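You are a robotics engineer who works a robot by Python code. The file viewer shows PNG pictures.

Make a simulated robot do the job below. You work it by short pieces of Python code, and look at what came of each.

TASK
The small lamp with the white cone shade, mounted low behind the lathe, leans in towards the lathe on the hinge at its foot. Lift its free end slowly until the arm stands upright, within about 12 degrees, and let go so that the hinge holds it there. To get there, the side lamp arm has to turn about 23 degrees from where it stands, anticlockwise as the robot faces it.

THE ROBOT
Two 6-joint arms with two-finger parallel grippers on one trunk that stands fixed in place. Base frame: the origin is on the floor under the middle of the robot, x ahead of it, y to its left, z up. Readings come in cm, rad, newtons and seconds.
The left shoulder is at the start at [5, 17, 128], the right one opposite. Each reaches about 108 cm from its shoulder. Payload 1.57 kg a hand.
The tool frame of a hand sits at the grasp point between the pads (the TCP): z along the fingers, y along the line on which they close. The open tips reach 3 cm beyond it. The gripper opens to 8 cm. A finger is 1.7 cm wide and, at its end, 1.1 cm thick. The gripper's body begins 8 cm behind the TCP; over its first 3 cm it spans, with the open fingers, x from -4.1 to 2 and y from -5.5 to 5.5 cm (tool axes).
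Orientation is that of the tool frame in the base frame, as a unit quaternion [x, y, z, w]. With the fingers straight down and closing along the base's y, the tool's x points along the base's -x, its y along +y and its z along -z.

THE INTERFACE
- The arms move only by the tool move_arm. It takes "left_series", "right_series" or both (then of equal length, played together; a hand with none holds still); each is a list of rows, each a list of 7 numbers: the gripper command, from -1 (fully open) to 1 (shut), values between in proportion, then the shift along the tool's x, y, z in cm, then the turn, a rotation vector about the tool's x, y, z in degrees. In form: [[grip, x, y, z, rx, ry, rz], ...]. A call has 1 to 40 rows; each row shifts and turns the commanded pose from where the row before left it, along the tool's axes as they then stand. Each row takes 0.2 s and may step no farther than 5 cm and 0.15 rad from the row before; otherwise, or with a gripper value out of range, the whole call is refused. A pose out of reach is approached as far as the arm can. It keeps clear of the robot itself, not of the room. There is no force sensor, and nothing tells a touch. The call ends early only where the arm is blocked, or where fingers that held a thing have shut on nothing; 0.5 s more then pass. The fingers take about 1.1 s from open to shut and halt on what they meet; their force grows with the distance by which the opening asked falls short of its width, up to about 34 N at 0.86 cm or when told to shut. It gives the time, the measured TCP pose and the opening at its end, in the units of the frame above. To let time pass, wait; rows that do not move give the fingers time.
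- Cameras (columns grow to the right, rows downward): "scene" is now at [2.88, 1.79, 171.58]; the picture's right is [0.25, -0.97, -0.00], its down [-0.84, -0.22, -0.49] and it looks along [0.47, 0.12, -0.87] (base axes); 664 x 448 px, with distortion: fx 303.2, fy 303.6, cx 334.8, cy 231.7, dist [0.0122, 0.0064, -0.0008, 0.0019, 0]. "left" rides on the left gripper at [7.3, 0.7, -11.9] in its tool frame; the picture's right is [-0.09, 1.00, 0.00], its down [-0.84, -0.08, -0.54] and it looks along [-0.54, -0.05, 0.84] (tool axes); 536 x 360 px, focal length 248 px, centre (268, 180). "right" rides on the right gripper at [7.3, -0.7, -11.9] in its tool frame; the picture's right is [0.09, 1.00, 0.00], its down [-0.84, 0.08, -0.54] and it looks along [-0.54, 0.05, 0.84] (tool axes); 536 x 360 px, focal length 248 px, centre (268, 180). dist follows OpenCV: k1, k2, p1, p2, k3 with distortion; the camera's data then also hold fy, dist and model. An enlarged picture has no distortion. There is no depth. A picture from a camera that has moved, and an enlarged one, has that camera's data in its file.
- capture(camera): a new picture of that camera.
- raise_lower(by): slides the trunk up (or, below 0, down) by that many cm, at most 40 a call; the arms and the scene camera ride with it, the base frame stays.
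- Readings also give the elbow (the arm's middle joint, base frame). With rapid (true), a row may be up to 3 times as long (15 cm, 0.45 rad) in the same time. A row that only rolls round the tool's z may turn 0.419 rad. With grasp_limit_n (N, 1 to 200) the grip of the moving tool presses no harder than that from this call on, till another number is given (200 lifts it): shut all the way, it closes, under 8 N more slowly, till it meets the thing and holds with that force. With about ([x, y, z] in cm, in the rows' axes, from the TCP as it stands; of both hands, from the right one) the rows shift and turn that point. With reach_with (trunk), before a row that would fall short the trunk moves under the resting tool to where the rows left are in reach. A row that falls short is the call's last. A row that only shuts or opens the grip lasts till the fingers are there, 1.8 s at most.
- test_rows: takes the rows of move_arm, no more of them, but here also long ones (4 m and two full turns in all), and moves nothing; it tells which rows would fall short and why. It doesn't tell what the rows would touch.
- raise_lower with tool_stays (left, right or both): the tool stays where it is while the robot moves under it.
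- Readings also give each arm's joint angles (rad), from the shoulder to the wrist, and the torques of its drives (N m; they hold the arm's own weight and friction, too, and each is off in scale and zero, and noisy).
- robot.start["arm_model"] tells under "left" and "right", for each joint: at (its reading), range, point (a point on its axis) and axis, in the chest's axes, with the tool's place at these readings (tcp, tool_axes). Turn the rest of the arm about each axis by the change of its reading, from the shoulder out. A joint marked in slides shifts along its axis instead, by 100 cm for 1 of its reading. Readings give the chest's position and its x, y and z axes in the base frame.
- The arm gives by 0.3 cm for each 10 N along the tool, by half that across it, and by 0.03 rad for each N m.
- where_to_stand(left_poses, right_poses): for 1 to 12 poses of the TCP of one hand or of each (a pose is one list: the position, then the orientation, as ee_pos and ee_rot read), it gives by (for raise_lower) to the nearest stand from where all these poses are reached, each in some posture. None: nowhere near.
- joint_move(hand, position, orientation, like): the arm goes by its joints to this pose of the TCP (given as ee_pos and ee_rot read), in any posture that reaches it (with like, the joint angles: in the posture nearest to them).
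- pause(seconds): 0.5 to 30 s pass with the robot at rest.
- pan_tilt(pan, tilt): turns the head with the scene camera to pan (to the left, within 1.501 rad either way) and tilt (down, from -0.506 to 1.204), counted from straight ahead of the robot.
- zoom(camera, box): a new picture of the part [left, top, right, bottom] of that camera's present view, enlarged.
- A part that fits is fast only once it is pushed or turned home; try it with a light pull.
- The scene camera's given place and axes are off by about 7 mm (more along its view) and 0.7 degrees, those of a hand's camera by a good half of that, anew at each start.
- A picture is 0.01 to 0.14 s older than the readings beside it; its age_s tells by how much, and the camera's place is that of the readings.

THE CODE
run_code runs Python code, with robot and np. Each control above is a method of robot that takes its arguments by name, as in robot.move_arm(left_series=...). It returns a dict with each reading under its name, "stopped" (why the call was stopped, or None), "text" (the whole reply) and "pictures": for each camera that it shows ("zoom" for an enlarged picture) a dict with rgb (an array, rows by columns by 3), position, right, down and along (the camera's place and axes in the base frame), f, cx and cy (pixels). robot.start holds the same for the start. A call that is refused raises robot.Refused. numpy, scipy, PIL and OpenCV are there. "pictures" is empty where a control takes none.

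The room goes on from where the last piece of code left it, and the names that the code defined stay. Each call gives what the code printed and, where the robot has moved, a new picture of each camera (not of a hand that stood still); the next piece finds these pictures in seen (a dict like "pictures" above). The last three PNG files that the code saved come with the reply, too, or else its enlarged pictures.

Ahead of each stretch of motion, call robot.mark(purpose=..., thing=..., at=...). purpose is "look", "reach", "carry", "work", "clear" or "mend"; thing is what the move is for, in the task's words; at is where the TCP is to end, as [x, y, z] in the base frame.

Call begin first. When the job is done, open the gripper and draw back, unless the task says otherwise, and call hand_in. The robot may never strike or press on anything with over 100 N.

Request:
begin()

```text
The code runs in /workdir/runs/start0.
time: 0.0
left_ee_pos: [79.28, 16.94, 105.85]
left_ee_rot: [0.0, 1.0, 0.001, 0.0]
left_grip_width: 7.99
left_joint angles: [0.0, 0.0, 0.148, 0.195, 0.0, -1.571, 0.0]
left_joint torques: [-0.02, 0.03, -0.01, -0.03, 0.01, -0.04, 0.01]
left_elbow: [69.05, 17.11, 128.07]
right_ee_pos: [64.45, -12.47, 105.86]
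right_ee_rot: [0.0, 1.0, 0.0, -0.001]
right_grip_width: 8.01
right_joint angles: [-0.075, 0.0, 0.108, 0.086, 0.0, -1.571, 0.075]
right_joint torques: [0.01, 0.05, -0.44, 0.06, 0.0, -0.02, 0.0]
right_elbow: [54.1, -13.13, 127.91]
trunk travel left (down, up): [-78.5, 18.5]
chest position: [0.07, 0.07, 127.88]
chest axes: [[1.0, 0.0004, -0.0007], [-0.0004, 1.0, -0.0001], [0.0007, 0.0001, 1.0]]
head pan, tilt: [0.257, 1.058]
at 0 s; pictures: scene, right, left
```

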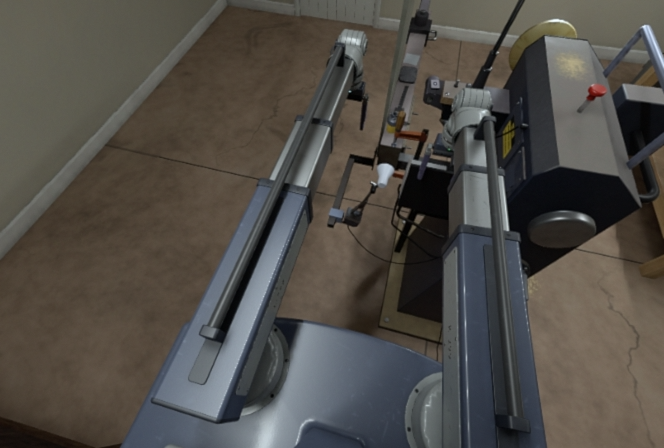

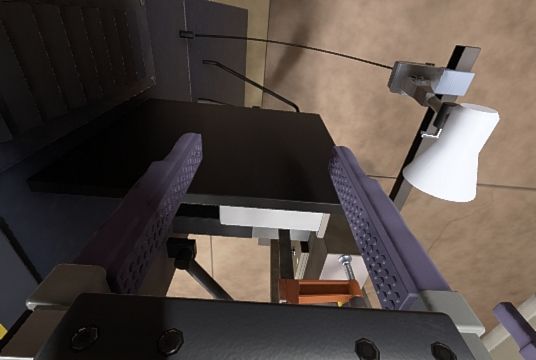

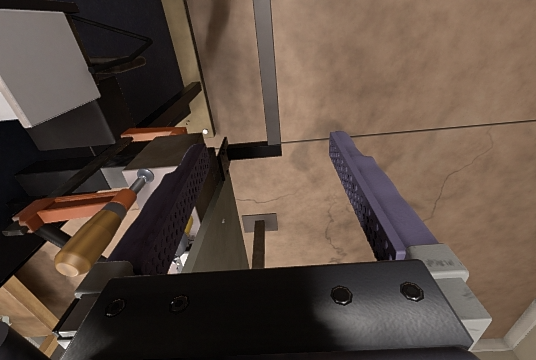

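```python
import json
s=robot.start
print(s.keys())
for k,v in s['pictures'].items():
    print(k,{a:b for a,b in v.items() if a!='rgb'})
print(json.dumps(s['arm_model'],default=lambda x: np.array(x).tolist()))
z1=robot.zoom(camera='scene',box=[310,135,430,245])
z2=robot.zoom(camera='right',box=[360,30,536,220])
for z in (z1,z2):
    for k,v in z['pictures'].items():
        print(k,v['rgb'].shape,{a:b for a,b in v.items() if a!='rgb'})
```

```text
dict_keys(['stopped', 'text', 'time', 'left_ee_pos', 'left_ee_rot', 'left_grip_width', 'left_joint angles', 'left_joint torques', 'left_elbow', 'right_ee_pos', 'right_ee_rot', 'right_grip_width', 'right_joint angles', 'right_joint torques', 'right_elbow', 'trunk travel left (down, up)', 'chest position', 'chest axes', 'head pan, tilt', 'pictures', 'arm_model'])
scene {'position': array([  2.88,   1.79, 171.58]), 'right': array([ 2.541e-01, -9.672e-01, -1.000e-04]), 'down': array([-0.8433, -0.2215, -0.4897]), 'along': array([ 0.4736,  0.1245, -0.8719]), 'f': 303.2, 'cx': 334.8, 'cy': 231.7, 'fy': 303.6, 'dist': array([ 0.0122,  0.0064, -0.0008,  0.0019,  0.    ]), 'model': 'radial', 'age_s': 0.036}
right {'position': array([ 57.12, -13.32, 117.71]), 'right': array([-9.370e-02,  9.956e-01,  7.000e-04]), 'down': array([0.8376, 0.0785, 0.5406]), 'along': array([ 0.5381,  0.0513, -0.8414]), 'f': 248.1, 'cx': 268.0, 'cy': 180.0, 'age_s': 0.025}
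left {'position': array([ 72.05,  17.76, 117.66]), 'right': array([9.210e-02, 9.958e-01, 7.000e-04]), 'down': array([ 0.8381, -0.0779,  0.54  ]), 'along': array([ 0.5377, -0.0491, -0.8417]), 'f': 248.1, 'cx': 268.0, 'cy': 180.0, 'age_s': 0.023}
{"left": {"at": [0.0, 0.0, 0.14748, 0.19513, 0.0, -1.5708, 0.0], "range": [[-1.8675, 1.8675], [0.0, 0.0], [0.0, 0.24435], [0.0, 0.24435], [-2.86234, 2.86234], [-2.00713, 2.00713], [-3.00197, 3.00197]], "point": [[4.91, 16.99, -10.93], [4.91, 16.99, 0.07], [47.66, 16.99, 0.1], [69.16, 16.99, 0.12], [69.16, 16.99, 0.12], [79.16, 16.99, 0.13], [79.17, 16.99, -6.37]], "axis": [[-0.0007, -0.0001, 1.0], [0.0, 0.0, 0.0], [1.0, 0.0, 0.0007], [1.0, 0.0, 0.0007], [-1.0, 0.0, -0.0007], [0.0, -1.0, -0.0001], [-0.0007, -0.0001, 1.0]], "slides": [false, false, true, true, false, false, false], "tcp": [79.18, 16.99, -21.87], "tool_axes": [[-1.0, 0.0, -0.0007], [0.0, 1.0, 0.0001], [0.0007, 0.0001, -1.0]]}, "right": {"at": [-0.07505, 0.0, 0.10838, 0.08622, 0.00017, -1.57062, 0.0747], "range": [[-1.8675, 1.8675], [0.0, 0.0], [0.0, 0.24435], [0.0, 0.24435], [-2.86234, 2.86234], [-2.00713, 2.00713], [-3.00197, 3.00197]], "point": [[4.91, -17.01, -10.93], [4.91, -17.01, 0.07], [43.64, -14.09, 0.1], [54.24, -13.3, 0.11], [54.24, -13.3, 0.11], [64.21, -12.55, 0.11], [64.21, -12.54, -6.39]], "axis": [[0.0007, 0.0001, -1.0], [0.0, 0.0, 0.0], [0.9972, 0.075, 0.0007], [0.9972, 0.075, 0.0007], [0.9972, 0.075, 0.0007], [0.075, -0.9972, -0.0002], [0.0009, 0.0003, -1.0]], "slides": [false, false, true, true, false, false, false], "tcp": [64.23, -12.54, -21.89], "tool_axes": [[-1.0, -0.0005, -0.0009], [-0.0005, 1.0, 0.0003], [0.0009, 0.0003, -1.0]]}}
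zoom (447, 664, 3) {'position': array([  2.88,   1.79, 171.58]), 'right': array([ 2.541e-01, -9.672e-01, -1.000e-04]), 'down': array([-0.8433, -0.2215, -0.4897]), 'along': array([ 0.4736,  0.1245, -0.8719]), 'f': 1235.4, 'cx': 189.0, 'cy': 392.8, 'age_s': 0.036}
zoom (360, 536, 3) {'position': array([ 57.12, -13.32, 117.71]), 'right': array([-9.370e-02,  9.956e-01,  7.000e-04]), 'down': array([0.8376, 0.0785, 0.5406]), 'along': array([ 0.5381,  0.0513, -0.8414]), 'f': 470.1, 'cx': 28.2, 'cy': 284.2, 'age_s': 0.025}
at 0 s; pictures: 002_zoom.png, 003_zoom.png
```

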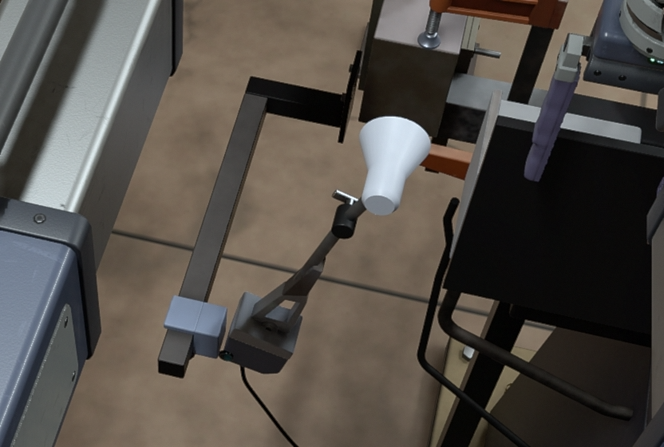

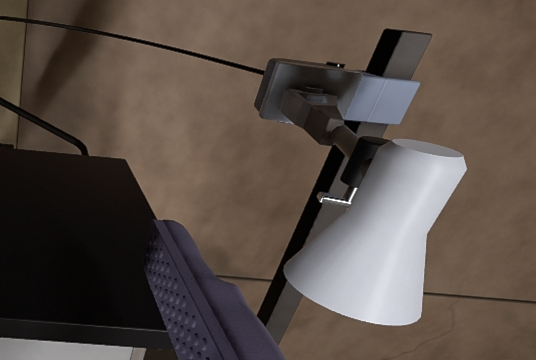

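```python
from PIL import Image
za=robot.zoom(camera='scene',box=[325,175,395,232])['pictures']['zoom']
zb=robot.zoom(camera='right',box=[380,50,490,150])['pictures']['zoom']
def enh(p,name,s=2,g=0.6):
    im=(255*(p['rgb']/255.)**g).astype(np.uint8)
    Image.fromarray(im).resize((im.shape[1]*s,im.shape[0]*s),Image.BICUBIC).save(name)
enh(za,'a.png');enh(zb,'b.png')
for v in (za,zb): print(v['rgb'].shape,{a:b for a,b in v.items() if a!='rgb'})
```

```text
(447, 664, 3) {'position': array([  2.88,   1.79, 171.58]), 'right': array([ 2.541e-01, -9.672e-01, -1.000e-04]), 'down': array([-0.8433, -0.2215, -0.4897]), 'along': array([ 0.4736,  0.1245, -0.8719]), 'f': 2381.4, 'cx': 134.3, 'cy': 444.3, 'age_s': 0.036}
(360, 536, 3) {'position': array([ 57.12, -13.32, 117.71]), 'right': array([-9.370e-02,  9.956e-01,  7.000e-04]), 'down': array([0.8376, 0.0785, 0.5406]), 'along': array([ 0.5381,  0.0513, -0.8414]), 'f': 893.2, 'cx': -333.2, 'cy': 468.0, 'age_s': 0.025}
at 0 s; pictures: a.png, b.png
```

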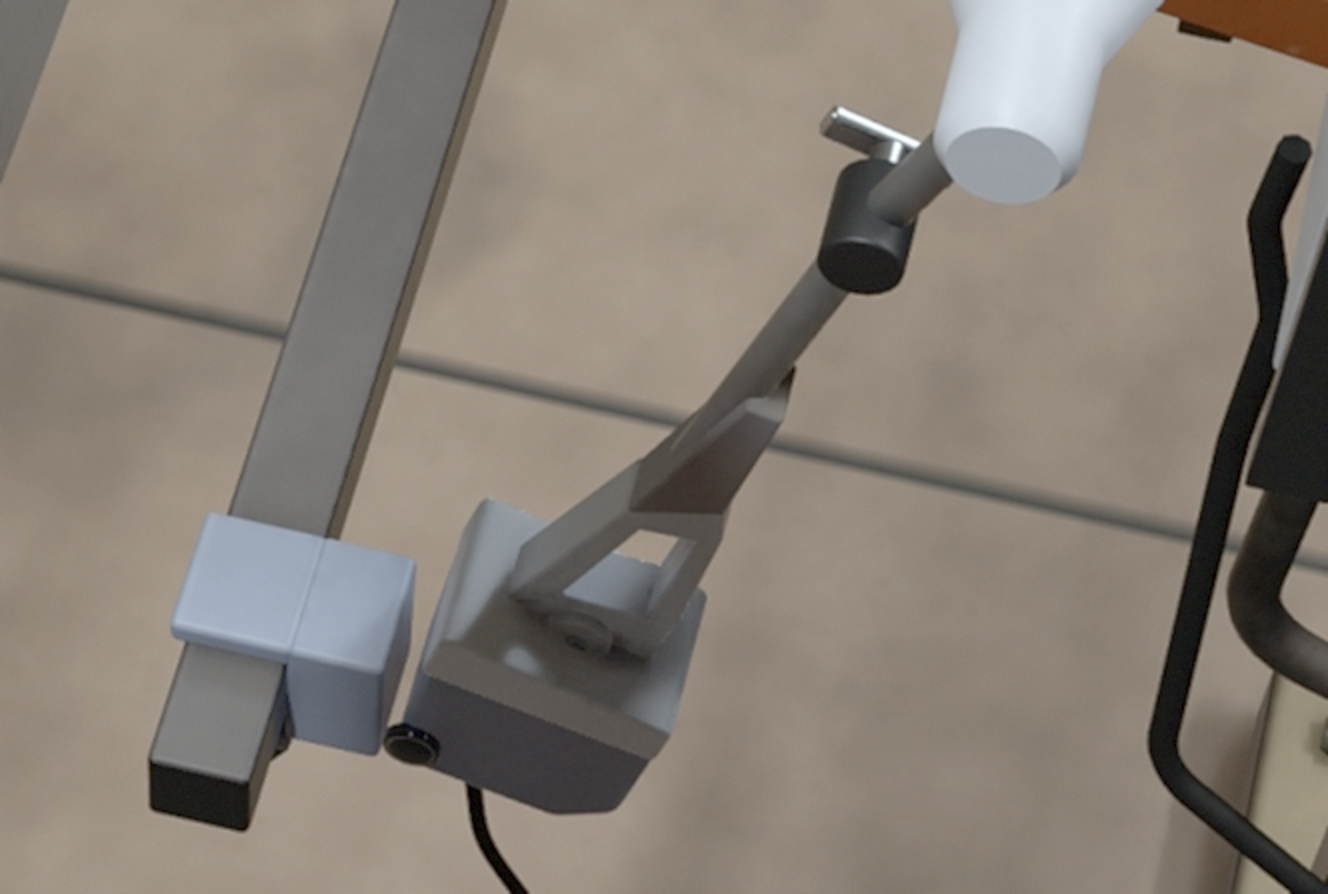

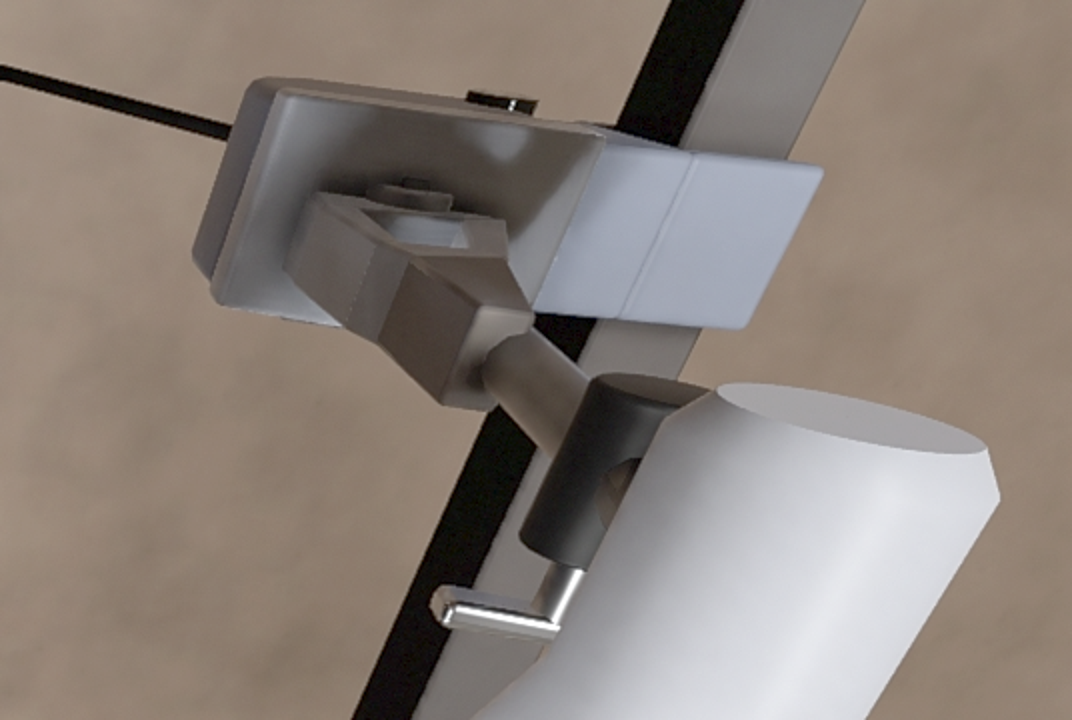

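```python
def ray(p,u,v,s=1):
    u=(u+0.5)/s-0.5 if s!=1 else u; v=(v+0.5)/s-0.5 if s!=1 else v
    d=p['along']+p['right']*(u-p['cx'])/p['f']+p['down']*(v-p['cy'])/p.get('fy',p['f'])
    return np.array(p['position']),d/np.linalg.norm(d)
def tri(*rs):
    A=np.zeros((3,3));b=np.zeros(3)
    for o,d in rs:
        M=np.eye(3)-np.outer(d,d);A+=M;b+=M@o
    x=np.linalg.solve(A,b)
    return x,[float(np.linalg.norm(np.cross(x-o,d))) for o,d in rs]
def proj(p,x,s=1):
    r=np.array(x)-p['position'];z=r@p['along']
    return np.array([(p['cx']+p['f']*(r@p['right'])/z+.5)*s-.5,(p['cy']+p.get('fy',p['f'])*(r@p['down'])/z+.5)*s-.5])
pts={'pin':((411,746),(502,96)),'b_nl':((173,628),(824,168)),'b_fl':((211,514),(745,328)),'b_fr':((415,561),(533,312)),'b_nm':((291,652),(695,153)),'b_fm':((326,538),(620,318)),
'knuckle_near':((861,264),(655,390)),'cap':((1003,165),(852,418)),'base_nl':((437,642),(603,135)),'base_nr':((668,735),(283,93)),'base_fr':((705,595),(215,302)),'Tstem':((890,152),(550,615))}
for k,(a,b) in pts.items():
    x,e=tri(ray(za,*a,2),ray(zb,*b,2));print(k,x.round(2),np.round(e,2))
zc=robot.zoom(camera='scene',box=[340,80,480,200])
zd=robot.zoom(camera='left',box=[0,0,320,215])
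```

```text
pin [60.5  13.38 73.92] [0.1 0.1]
b_nl [60.96 19.42 76.25] [0.01 0.01]
b_fl [64.31 19.39 76.31] [0.04 0.04]
b_fr [64.36 14.4  76.27] [0.14 0.14]
b_nm [60.96 16.51 76.28] [0.03 0.03]
b_fm [64.39 16.56 76.21] [0.03 0.03]
knuckle_near [62.24  4.98 93.65] [0.05 0.05]
cap [61.01  2.66 99.38] [0.09 0.09]
base_nl [60.65 12.93 78.53] [0.1 0.1]
base_nr [60.73  7.28 76.48] [0.19 0.19]
base_fr [64.96  7.36 76.29] [0.07 0.07]
Tstem [65.39  5.02 93.57] [0.06 0.06]
at 0 s; pictures: 006_zoom.png, 007_zoom.png
```

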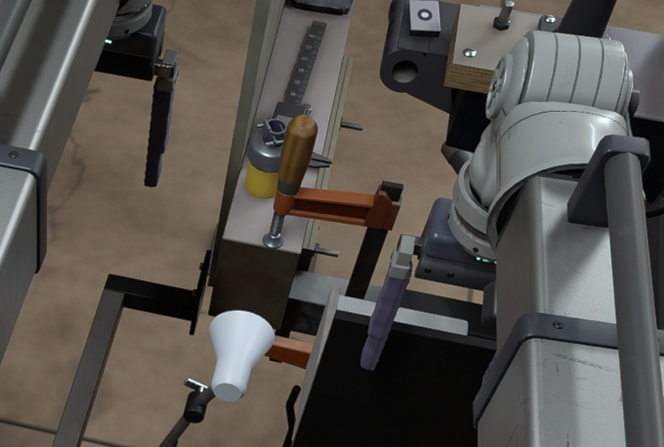

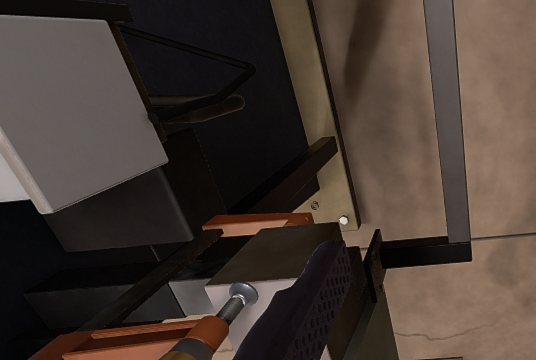

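```python
Z1=z1['pictures']['zoom'];Z2=z2['pictures']['zoom'];ZC=zc['pictures']['zoom'];ZD=zd['pictures']['zoom']
print('box near-left',tri(ray(Z1,445,290),ray(Z2,127,160)))
print('clamp foot',tri(ray(ZC,273,241),ray(ZD,243,293)))
print('clamp handle top',tri(ray(ZC,303,122),ray(s['pictures']['left'],67,268)))
ze=robot.zoom(camera='scene',box=[355,155,415,198])['pictures']['zoom']
zf=robot.zoom(camera='right',box=[385,90,515,210])['pictures']['zoom']
zg=robot.zoom(camera='scene',box=[390,70,560,240])['pictures']['zoom']
enh(ze,'a.png',g=0.9);enh(zf,'b.png',g=0.9);enh(zg,'c.png')
```

```text
box near-left (array([68.21389281, -4.40399792, 80.67879193]), [0.1294234105953477, 0.12942341059534812])
clamp foot (array([86.16539553,  1.64876549, 91.93548766]), [0.2218473342078422, 0.2218473342078487])
clamp handle top (array([ 85.99747758,   1.52875499, 105.67475809]), [0.03700523493350536, 0.037005234933513036])
at 0 s; pictures: a.png, b.png, c.png
```

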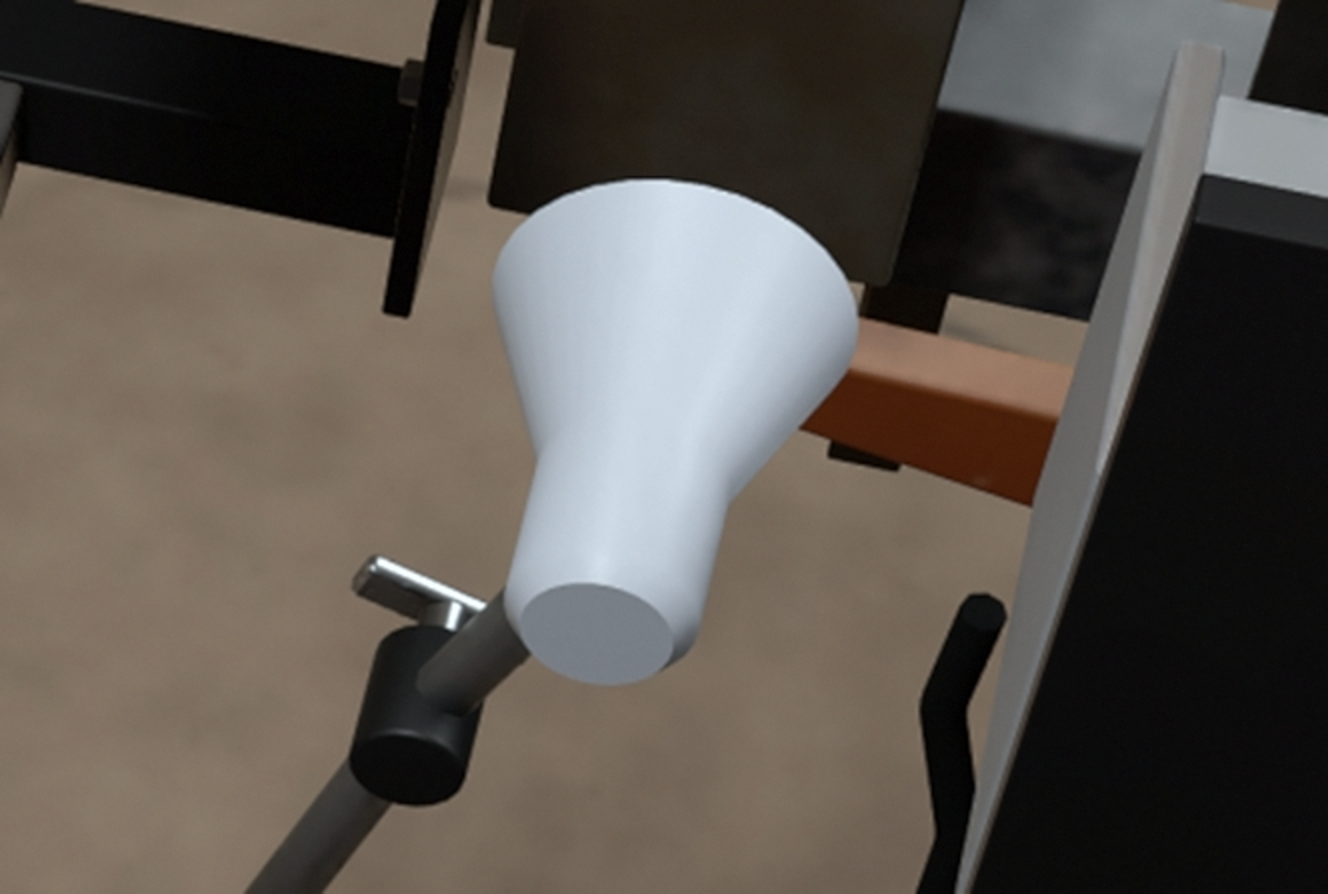

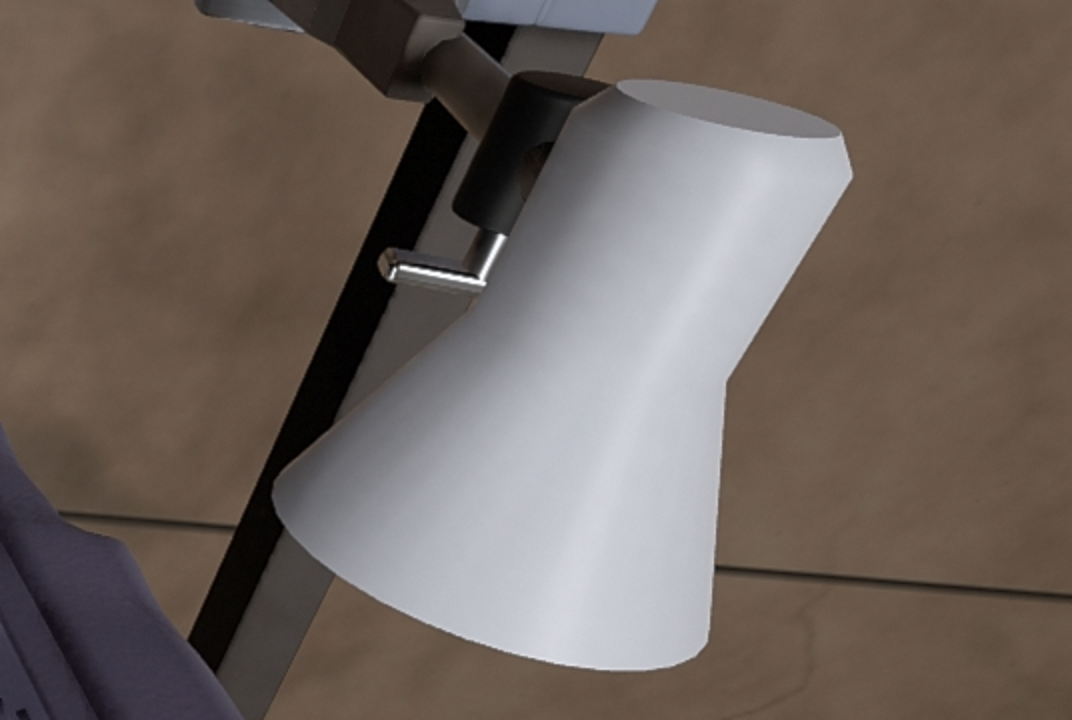

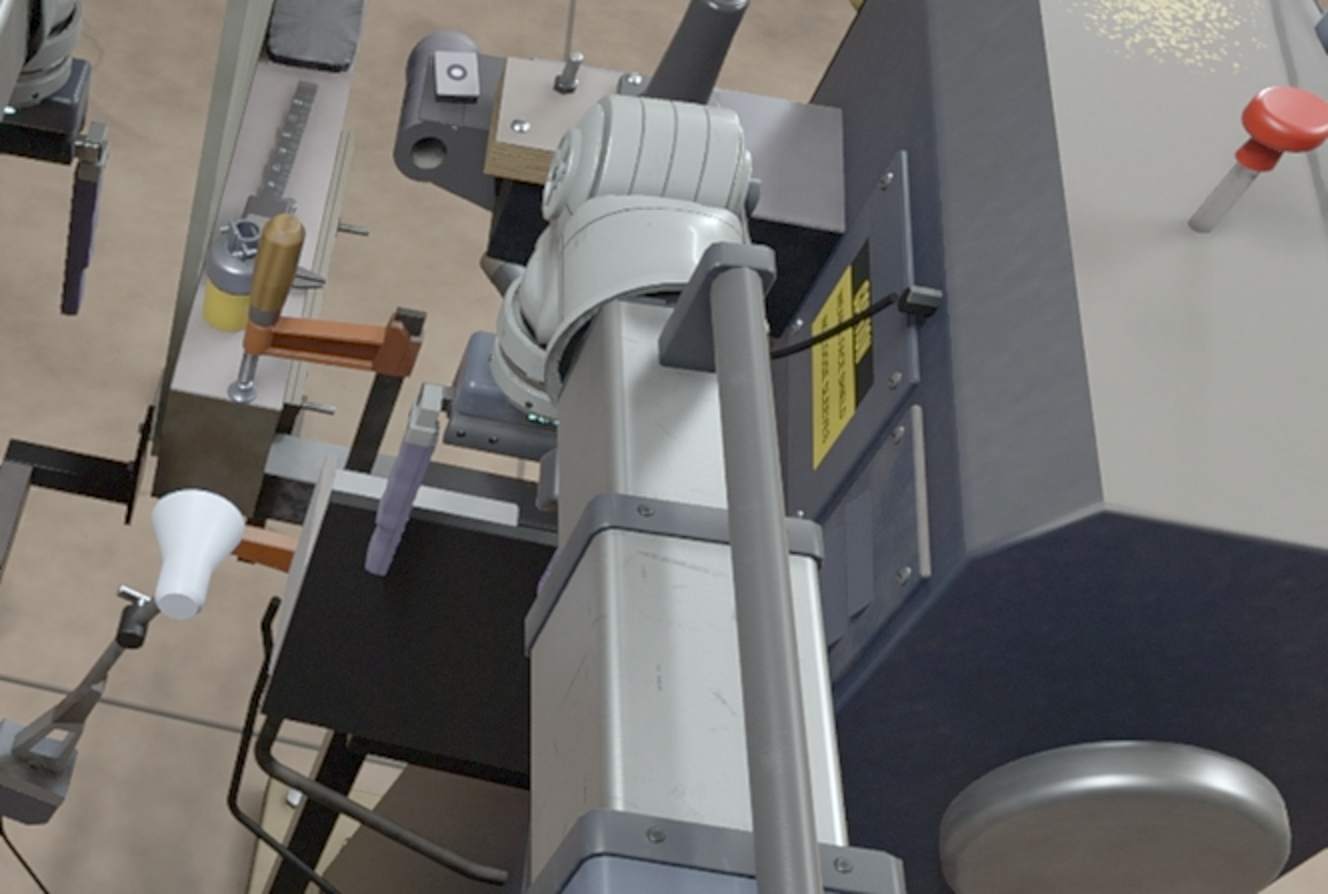

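```python
def onplane(r,ax,val):
    o,d=r;return o+d*(val-o[ax])/d[ax]
R0=s['pictures']['right']
for xx in (64,65,66,67,68.2,69):
    p=onplane(ray(ze,1196,222,2),0,xx);print(xx,p.round(1),proj(R0,p).round(0),proj(R0,p+[0,-8,0]).round(0))
print('cap',tri(ray(ze,598,634,2),ray(zf,728,109,2)))
def mid(p,a,b):
    o,d1=ray(p,*a,2);_,d2=ray(p,*b,2);d=d1+d2;return (o,d/np.linalg.norm(d)),np.arccos(d1@d2)/2
for nm,A,B in [('neck rear',((506,590),(699,630)),((574,108),(852,178))),('neck front',((538,455),(729,500)),((470,310),(727,381))),('rim',((493,272),(858,335)),((273,490),(708,645)))]:
    r1,h1=mid(ze,*A);r2,h2=mid(zf,*B);x,e=tri(r1,r2)
    print(nm,x.round(2),np.round(e,2),'r',np.linalg.norm(x-r1[0])*np.sin(h1),np.linalg.norm(x-r2[0])*np.sin(h2))
enh(R0,'a.png',g=0.5)
```

```text
64 [ 64.   -4.  106.6] [426. 189.] [280. 177.]
65 [ 65.   -4.1 105.5] [408. 192.] [276. 182.]
66 [ 66.   -4.2 104.5] [393. 195.] [272. 186.]
67 [ 67.   -4.3 103.4] [380. 197.] [269. 189.]
68.2 [ 68.2  -4.4 102.1] [367. 200.] [266. 192.]
69 [ 69.   -4.5 101.3] [360. 201.] [264. 194.]
cap (array([61.00493134,  2.62535286, 99.4008604 ]), [0.09359813028547657, 0.09359813028547423])
neck rear [61.44  2.63 99.38] [0.07 0.07] r 1.4065773405469106 1.4757056592528006
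neck front [64.19  2.66 99.23] [0.16 0.16] r 1.4237431820099873 1.5009989977150486
rim [67.66  2.65 99.25] [0.22 0.22] r 2.7302150660543445 2.8558814305443967
at 0 s; pictures: a.png
```

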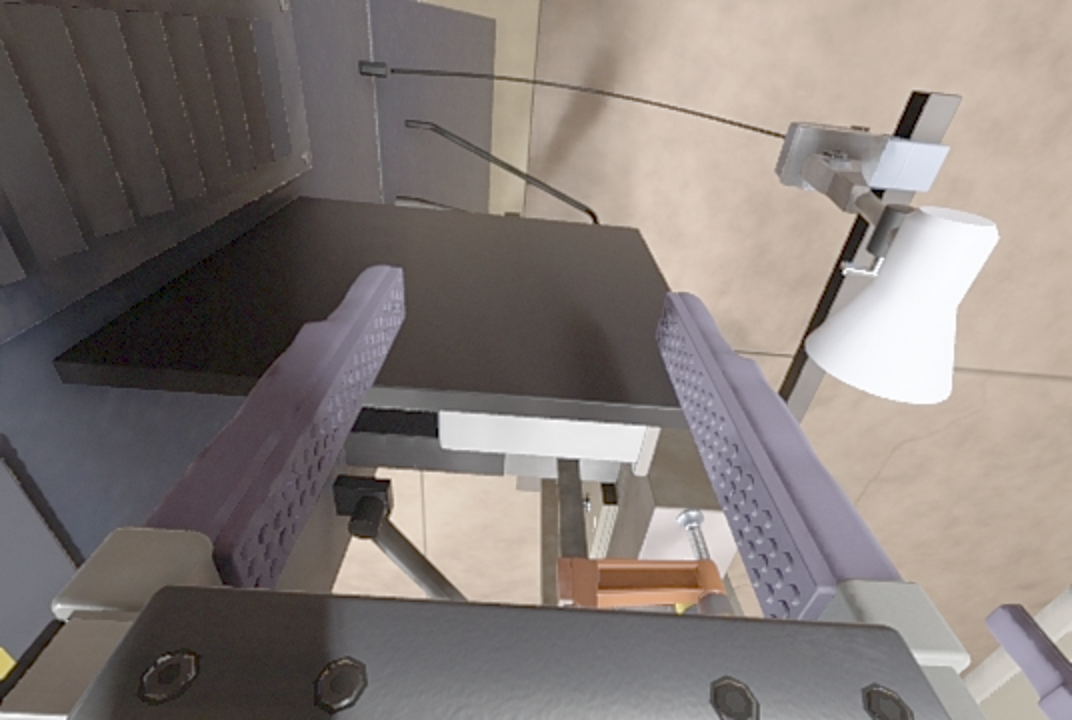

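```python
from scipy.spatial.transform import Rotation as Rot
def rows_from(p,R,poses):
    rows=[];p=np.array(p,float)
    for g,q,Q in poses:
        rows.append([float(g),*R.inv().apply(np.array(q)-p).tolist(),*np.degrees((R.inv()*Q).as_rotvec()).tolist()])
        p=np.array(q,float);R=Q
    return rows
Rd=Rot.from_quat([0,1,0,0])
p0=np.array(s['left_ee_pos']);R0q=Rot.from_quat(s['left_ee_rot'])
G=np.array([62.65,2.65,100.5]);H=np.array([62.65,13.38,73.92])
A=np.array([G[0],G[1],p0[2]]);C=np.array([63,15,p0[2]])
ts=[(1-np.cos(np.pi*i/14))/2 for i in range(1,15)]
app=[(-1+0.4*t,(1-t)**2*p0+2*t*(1-t)*C+t*t*A,Rd) for t in ts]
desc=[(-0.6,A+(G-A)*t,Rd) for t in (0.25,0.5,0.75,1)]
def arc(a):
    Q=Rot.from_rotvec([-np.radians(a),0,0]);return H+Q.apply(G-H),Q*Rd
ar=[(1,*arc(a)) for a in np.linspace(2.3,23,10)]
print(arc(23)[0])
print(robot.test_rows(left_series=rows_from(p0,R0q,app))['text'])
print(robot.test_rows(left_series=rows_from(p0,R0q,app+desc+ar))['text'])
print(robot.where_to_stand(left_poses=[[*arc(a)[0].tolist(),*arc(a)[1].as_quat().tolist()] for a in (0,6,12,18,23)])['text'])
for g,q,Q in app: print(q.round(1))
```

```text
[ 62.65        13.88861632 102.57956401]
every row is in reach
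left hand would fall short: row 15, 16, 17, 18, 19, 20, 21, 22, 24, 26 (row 15: the arm can't take that pose from this posture; short by 1.3 cm and 0.0 rad; the last pose is in reach with the trunk moved by -5.0 cm; with reach_with the robot looks for a place from which the rows are in reach)
by: None
[ 78.9  16.9 105.8]
[ 77.7  16.7 105.8]
[ 75.9  16.4 105.8]
[ 73.7  15.8 105.8]
[ 71.3  15.  105.8]
[ 69.   13.9 105.8]
[ 67.   12.4 105.8]
[ 65.3  10.7 105.8]
[ 64.1   8.8 105.8]
[ 63.3   6.9 105.8]
[ 62.9   5.2 105.8]
[ 62.7   3.8 105.8]
[ 62.7   3.  105.8]
[ 62.6   2.6 105.8]
at 0 s; pictures: scene
```

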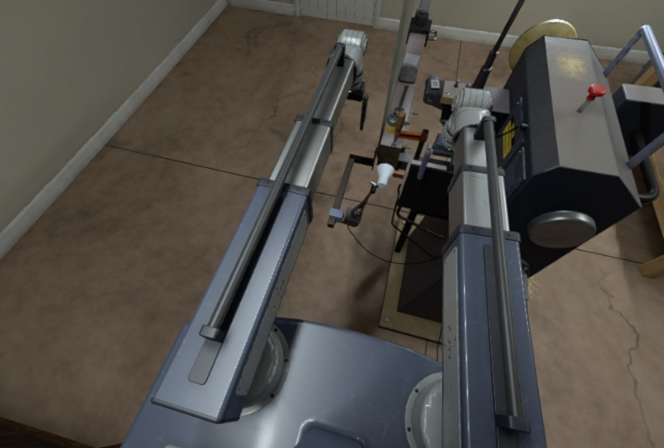

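```python
for dz in (0.2,0.4,0.6,1.0,3.0):
    print(dz,robot.test_rows(left_series=[[-1,0,0,dz,0,0,0]])['text'].split('\n')[0])
print('both',robot.test_rows(left_series=[[-1,0,0,1,0,0,0]]*3,right_series=[[-1,0,0,1,0,0,0]]*3)['text'])
off=A-G
ar2=[(g,q+off,Q) for g,q,Q in ar]
print(robot.test_rows(left_series=rows_from(p0,R0q,app+ar2))['text'])
for tilt in (3,6,9,12):
    Q=Rot.from_rotvec([np.radians(tilt),0,0])*Rd
    q=A+[0,0,22*(1-np.cos(np.radians(tilt)))]
    print(tilt,robot.test_rows(left_series=rows_from(p0,R0q,app+[(-0.6,q,Q)]))['text'].split('\n')[0])
for a in np.linspace(0,23,11):
    q,Q=arc(a);print(round(a,1),q.round(2),(q-22*Q.apply([0,0,1])).round(2))
```

```text
0.2 every row is in reach
0.4 left hand would fall short: row 1 (row 1: the arm can't take that pose from this posture; short by 0.4 cm and 0.0 rad; no clear posture reaches the last pose from here; with reach_with the robot looks for a place from which the rows are in reach)
0.6 left hand would fall short: row 1 (row 1: the arm can't take that pose from this posture; short by 0.6 cm and 0.0 rad; no clear posture reaches the last pose from here; with reach_with the robot looks for a place from which the rows are in reach)
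1.0 left hand would fall short: row 1 (row 1: the arm can't take that pose from this posture; short by 1.0 cm and 0.0 rad; no clear posture reaches the last pose from here; with reach_with the robot looks for a place from which the rows are in reach)
3.0 left hand would fall short: row 1 (row 1: the arm can't take that pose from this posture; short by 3.0 cm and 0.0 rad; no clear posture reaches the last pose from here; with reach_with the robot looks for a place from which the rows are in reach)
both left hand would fall short: row 1, 2, 3 (row 1: the arm can't take that pose from this posture; short by 1.0 cm and 0.0 rad; no clear posture reaches the last pose from here; with reach_with the robot looks for a place from which the rows are in reach)
right hand would fall short: row 1, 2, 3 (row 1: the arm can't take that pose from this posture; short by 1.0 cm and 0.0 rad; no clear posture reaches the last pose from here; with reach_with the robot looks for a place from which the rows are in reach)
left hand would fall short: row 15, 16, 17, 18, 20, 22 (row 15: the arm can't take that pose from this posture; short by 1.2 cm and 0.035 rad; no clear posture reaches the last pose from here; with reach_with the robot looks for a place from which the rows are in reach)
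3 every row is in reach
6 every row is in reach
9 every row is in reach
12 every row is in reach
0.0 [ 62.65   2.65 100.5 ] [ 62.65   2.65 122.5 ]
2.3 [ 62.65   3.73 100.91] [ 62.65   4.61 122.89]
4.6 [ 62.65   4.82 101.27] [ 62.65   6.58 123.2 ]
6.9 [ 62.65   5.92 101.6 ] [ 62.65   8.56 123.44]
9.2 [ 62.65   7.04 101.87] [ 62.65  10.56 123.59]
11.5 [ 62.65   8.16 102.11] [ 62.65  12.55 123.66]
13.8 [ 62.65   9.3  102.29] [ 62.65  14.55 123.66]
16.1 [ 62.65  10.44 102.43] [ 62.65  16.54 123.57]
18.4 [ 62.65  11.59 102.53] [ 62.65  18.53 123.4 ]
20.7 [ 62.65  12.74 102.58] [ 62.65  20.51 123.16]
23.0 [ 62.65  13.89 102.58] [ 62.65  22.48 122.83]
at 0 s; pictures: scene
```

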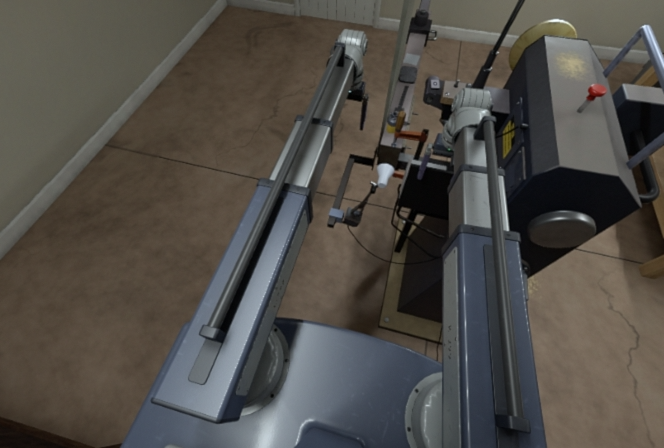

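```python
S=np.array([62.7,2.65,99.33]);H=np.array([62.7,13.38,73.92]);D=1.3
def ori(pitch,roll=0): return Rot.from_rotvec([-np.radians(roll),0,0])*Rot.from_rotvec([0,-np.radians(pitch),0])*Rd
ez=np.array([0,0,1.])
print(ori(25).apply(ez))
W0=p0-22*R0q.apply(ez)
Wg=S-(22+D)*ori(25).apply(ez);Wa=np.array([Wg[0],Wg[1],W0[2]])
ts=[(1-np.cos(np.pi*i/14))/2 for i in range(1,15)]
app=[(-1+0.4*t,W0+(Wa-W0)*t+22*ori(25*t).apply(ez),ori(25*t)) for t in ts]
rows=rows_from(p0,R0q,app)
t=robot.test_rows(left_series=rows)['text'];print(t,Wg,Wa,app[-1][1])
if t.startswith('every') and ori(25).apply(ez)[0]>0:
    robot.mark(purpose='reach',thing='free end of the small lamp with the white cone shade',at=(S-D*ori(25).apply(ez)).tolist())
    r=robot.move_arm(left_series=rows);print(r['text'])
```

```text
[ 0.42261826  0.         -0.90630779]
every row is in reach [ 52.8529945    2.65       120.44697144] [ 52.8529945   2.65      127.849956 ] [ 62.15059626   2.65       107.91118469]
time: 3.5
left_ee_pos: [62.11, 2.68, 107.8]
left_ee_rot: [-0.002, 0.977, -0.001, 0.214]
left_grip_width: 6.39
left_joint angles: [-0.29, 0.0, 0.028, 0.073, -0.131, -1.157, 0.321]
left_joint torques: [0.19, 0.03, -0.13, 0.17, -0.06, 0.41, -0.05]
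left_elbow: [43.43, 5.85, 128.19]
right_ee_pos: [64.32, -12.7, 105.86]
right_ee_rot: [0.0, 1.0, 0.0, -0.001]
right_grip_width: 8.01
right_joint angles: [-0.075, 0.0, 0.108, 0.086, 0.0, -1.571, 0.075]
right_joint torques: [0.03, 0.04, -0.44, -0.12, 0.01, -0.01, 0.0]
right_elbow: [54.1, -13.13, 127.91]
left joints allow a turn about the tool's z of: [3.316, -2.618]
trunk travel left (down, up): [-78.5, 18.5]
chest position: [0.03, 0.04, 127.88]
chest axes: [[1.0, 0.0, -0.0004], [0.0, 1.0, 0.0001], [0.0004, -0.0001, 1.0]]
head pan, tilt: [0.257, 1.058]
at 3 s; pictures: scene, left
```

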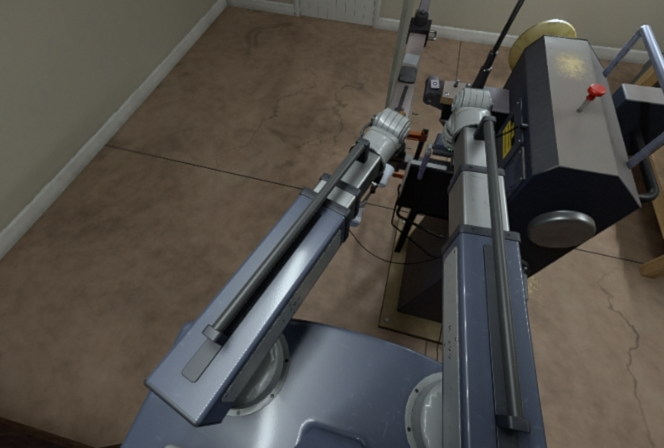

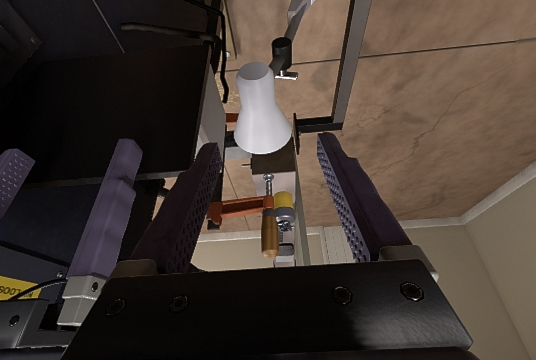

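```python
import cv2
zl=robot.zoom(camera='left',box=[190,20,340,160])['pictures']['zoom']
def over(p,pts,name,g=0.7):
    im=(255*(p['rgb']/255.)**g).astype(np.uint8);im=cv2.resize(im,None,fx=2,fy=2,interpolation=cv2.INTER_CUBIC)
    for q in pts:
        u=proj(p,q,2);print(np.round(q,2),u.round(0));cv2.drawMarker(im,tuple(int(round(a)) for a in u),(255,0,0),cv2.MARKER_CROSS,14,1)
    Image.fromarray(im).save(name)
over(zl,[[61,2.63,99.4],[62.24,4.98,93.65],[64.19,2.66,99.23]],'a.png')
```

```text
[61.    2.63 99.4 ] [516. 243.]
[62.24  4.98 93.65] [655.  92.]
[64.19  2.66 99.23] [538. 420.]
at 3 s; pictures: a.png
```

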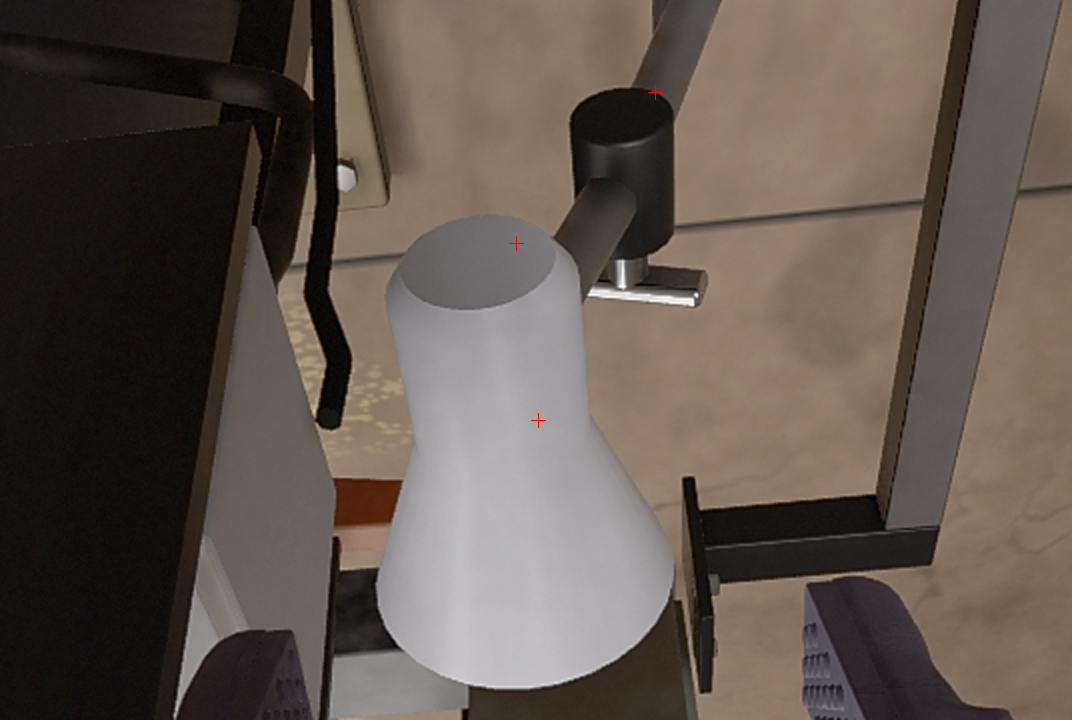

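```python
p=np.array(r['left_ee_pos']);Q=Rot.from_quat(r['left_ee_rot'])
over(zl,[p+Q.apply([x,y,3]) for x in (0.85,-0.85) for y in (-3.195,3.195)],'a.png')
print(tri(ray(ze,598,634,2),ray(zf,728,109,2),ray(zl,478,262,2)))
print(tri(ray(zf,728,109,2),ray(zl,478,262,2)))
print(tri(ray(za,861,264,2),ray(zb,655,390,2),ray(zl,621,117,2)))
cr=robot.capture(camera='right')['pictures']['right']
pr=np.array(r['right_ee_pos']);Qr=Rot.from_quat(r['right_ee_rot'])
over(cr,[pr+Qr.apply([0.85,y,3]) for y in (-4,4)]+[p+Q.apply([0,y,3]) for y in (-3.195,3.195)],'b.png')
```

```text
[ 62.6   -0.52 104.73] [290. 636.]
[ 62.58   5.87 104.71] [799. 591.]
[ 64.15  -0.51 105.44] [316. 752.]
[ 64.13   5.88 105.42] [797. 713.]
(array([60.92029115,  2.36564115, 99.6960174 ]), [0.2938096230641043, 0.10935094971703092, 0.2752644413210763])
(array([60.90159864,  2.1468625 , 99.99857165]), [0.05544809702935363, 0.05544809702936879])
(array([62.20216545,  4.68869631, 93.9865497 ]), [0.3336681378857691, 0.06901397100847444, 0.3638201564647134])
[ 63.46 -16.7  102.86] [412. 266.]
[ 63.46  -8.7  102.86] [659. 288.]
[ 63.38  -0.52 105.08] [946. 340.]
[ 63.35   5.87 105.07] [1148.  355.]
at 3 s; pictures: a.png, b.png
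```

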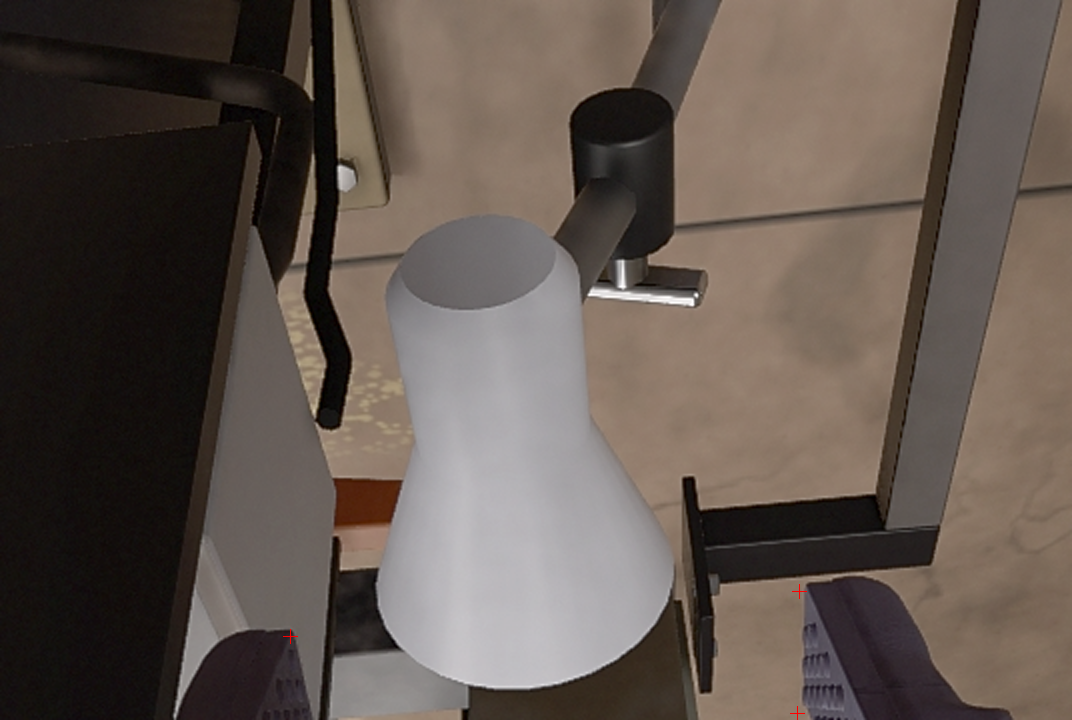

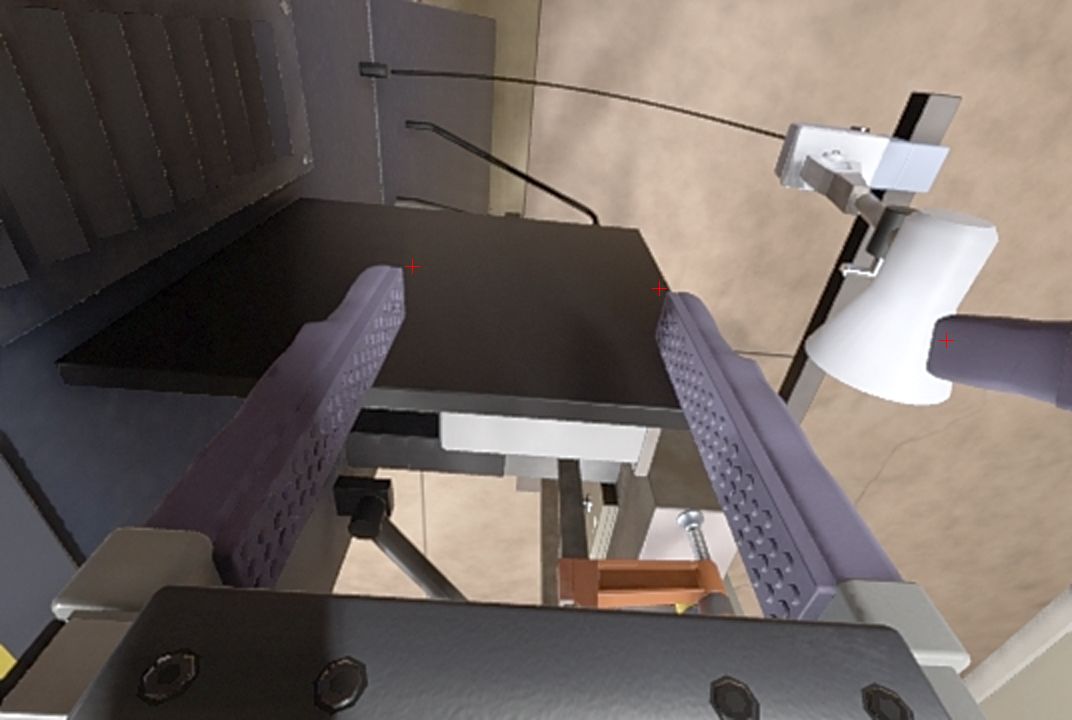

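```python
robot.mark(purpose='reach',thing='free end of the small lamp with the white cone shade',at=[62.1,2.4,100.9])
r=robot.raise_lower(by=-6.9);print(r['text'])
zl2=robot.zoom(camera='left',box=[170,10,380,210])['pictures']['zoom']
over(zl2,[[60.9,2.15,99.8],[62.2,4.5,94.1]],'a.png')
```

```text
time: 4.8
left_ee_pos: [62.2, 2.66, 101.06]
left_ee_rot: [-0.001, 0.976, 0.0, 0.217]
left_grip_width: 6.39
left_joint angles: [-0.291, 0.0, 0.028, 0.073, -0.134, -1.154, 0.321]
left_joint torques: [-0.07, 0.01, 0.29, 0.14, -0.08, 0.33, -0.02]
left_elbow: [43.2, 5.11, 121.25]
right_ee_pos: [64.3, -12.43, 98.98]
right_ee_rot: [0.0, 1.0, 0.0, -0.001]
right_grip_width: 8.01
right_joint angles: [-0.075, 0.0, 0.108, 0.086, 0.0, -1.571, 0.075]
right_joint torques: [0.59, 0.05, 0.35, 0.02, 0.0, -0.04, -0.05]
right_elbow: [54.2, -13.31, 121.37]
trunk travel left (down, up): [-71.6, 25.4]
chest position: [0.04, -0.02, 121.15]
chest axes: [[1.0, 0.0, -0.0003], [0.0, 1.0, 0.0001], [0.0003, -0.0001, 1.0]]
head pan, tilt: [0.257, 1.058]
[60.9   2.15 99.8 ] [469. 485.]
[62.2  4.5 94.1] [592. 295.]
at 5 s; pictures: scene, right, left, a.png
```

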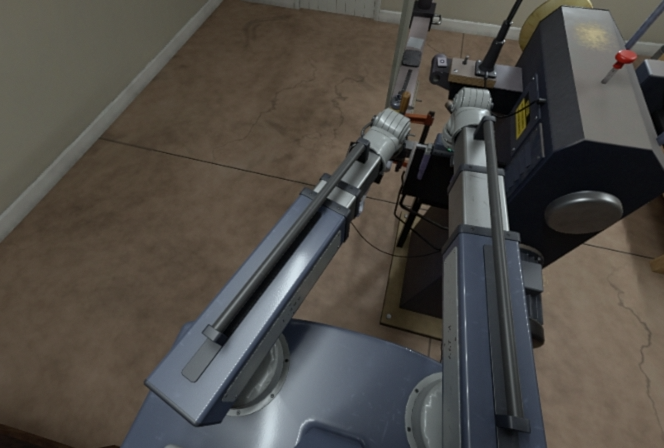

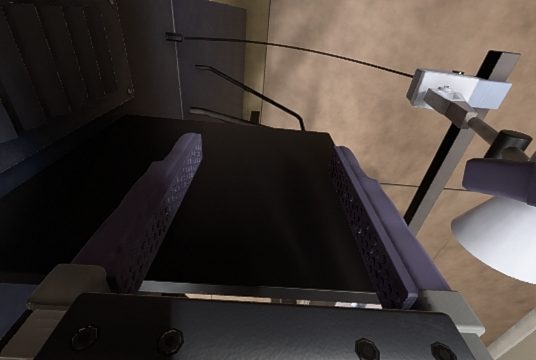

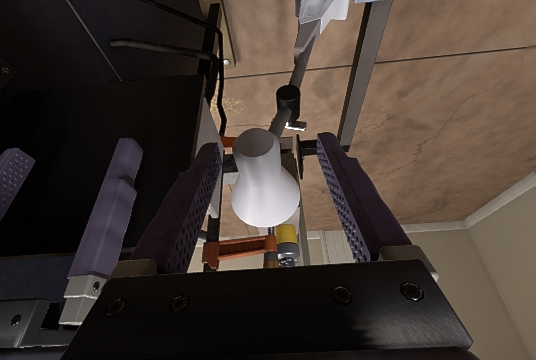

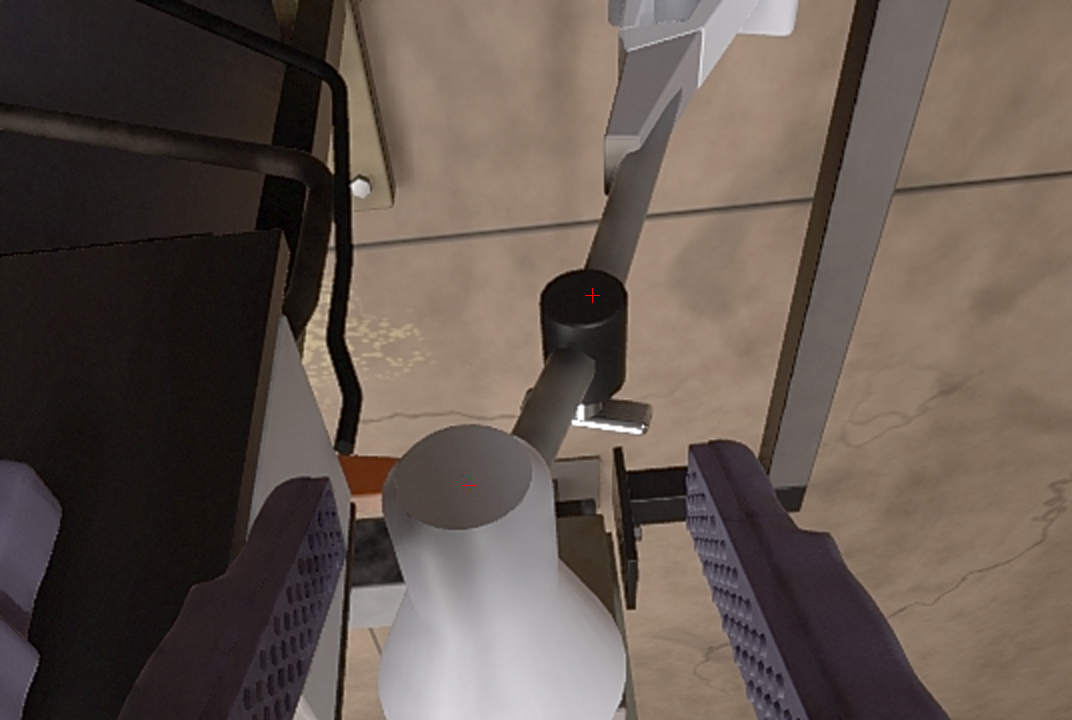

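```python
print(tri(ray(zl,478,262,2),ray(zl2,465,477,2)))
print(tri(ray(zl,621,117,2),ray(zl2,583,298,2)))
pc=app[-1][1]+[0,0,-6.9];Qc=ori(25)
pg=pc+[0,-0.5,0]
rows=rows_from(pc,Qc,[(-0.35,pc+[0,-0.25,0],Qc),(-0.1,pg,Qc),(1,pg,Qc)])
robot.mark(purpose='reach',thing='free end of the small lamp with the white cone shade',at=pg.tolist())
r=robot.move_arm(left_series=rows,grasp_limit_n=15);print(r['text'])
zl3=robot.zoom(camera='left',box=[170,10,380,210])['pictures']['zoom']
zr3=robot.zoom(camera='right',box=[380,40,536,230])['pictures']['zoom']
enh(zl3,'a.png',g=.7);enh(zr3,'b.png',g=.7)
```

```text
(array([61.31120654,  2.05354396, 99.28546052]), [0.01757948553768729, 0.017579485537686824])
(array([62.58138073,  4.3747958 , 93.69316598]), [0.02050391838980626, 0.020503918389809504])
time: 7.2
left_ee_pos: [62.32, 2.1, 101.17]
left_ee_rot: [0.0, 0.976, 0.0, 0.217]
left_grip_width: 2.78
left_joint angles: [-0.302, 0.0, 0.028, 0.073, -0.138, -1.155, 0.332]
left_joint torques: [1.0, 0.02, -0.87, -0.83, -0.33, 0.01, 0.0]
left_elbow: [43.19, 5.16, 121.03]
right_ee_pos: [64.32, -12.48, 98.97]
right_ee_rot: [0.0, 1.0, 0.0, -0.001]
right_grip_width: 8.01
right_joint angles: [-0.075, 0.0, 0.108, 0.087, 0.0, -1.571, 0.075]
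right_joint torques: [0.01, 0.05, -0.16, -0.02, 0.01, -0.02, 0.0]
right_elbow: [54.2, -13.31, 121.37]
left joints allow a turn about the tool's z of: [3.316, -2.618]
trunk travel left (down, up): [-71.6, 25.4]
chest position: [0.05, -0.05, 121.15]
chest axes: [[1.0, -0.0001, -0.0004], [0.0001, 1.0, 0.0003], [0.0004, -0.0003, 1.0]]
head pan, tilt: [0.257, 1.058]
at 7 s; pictures: scene, left, a.png, b.png
```

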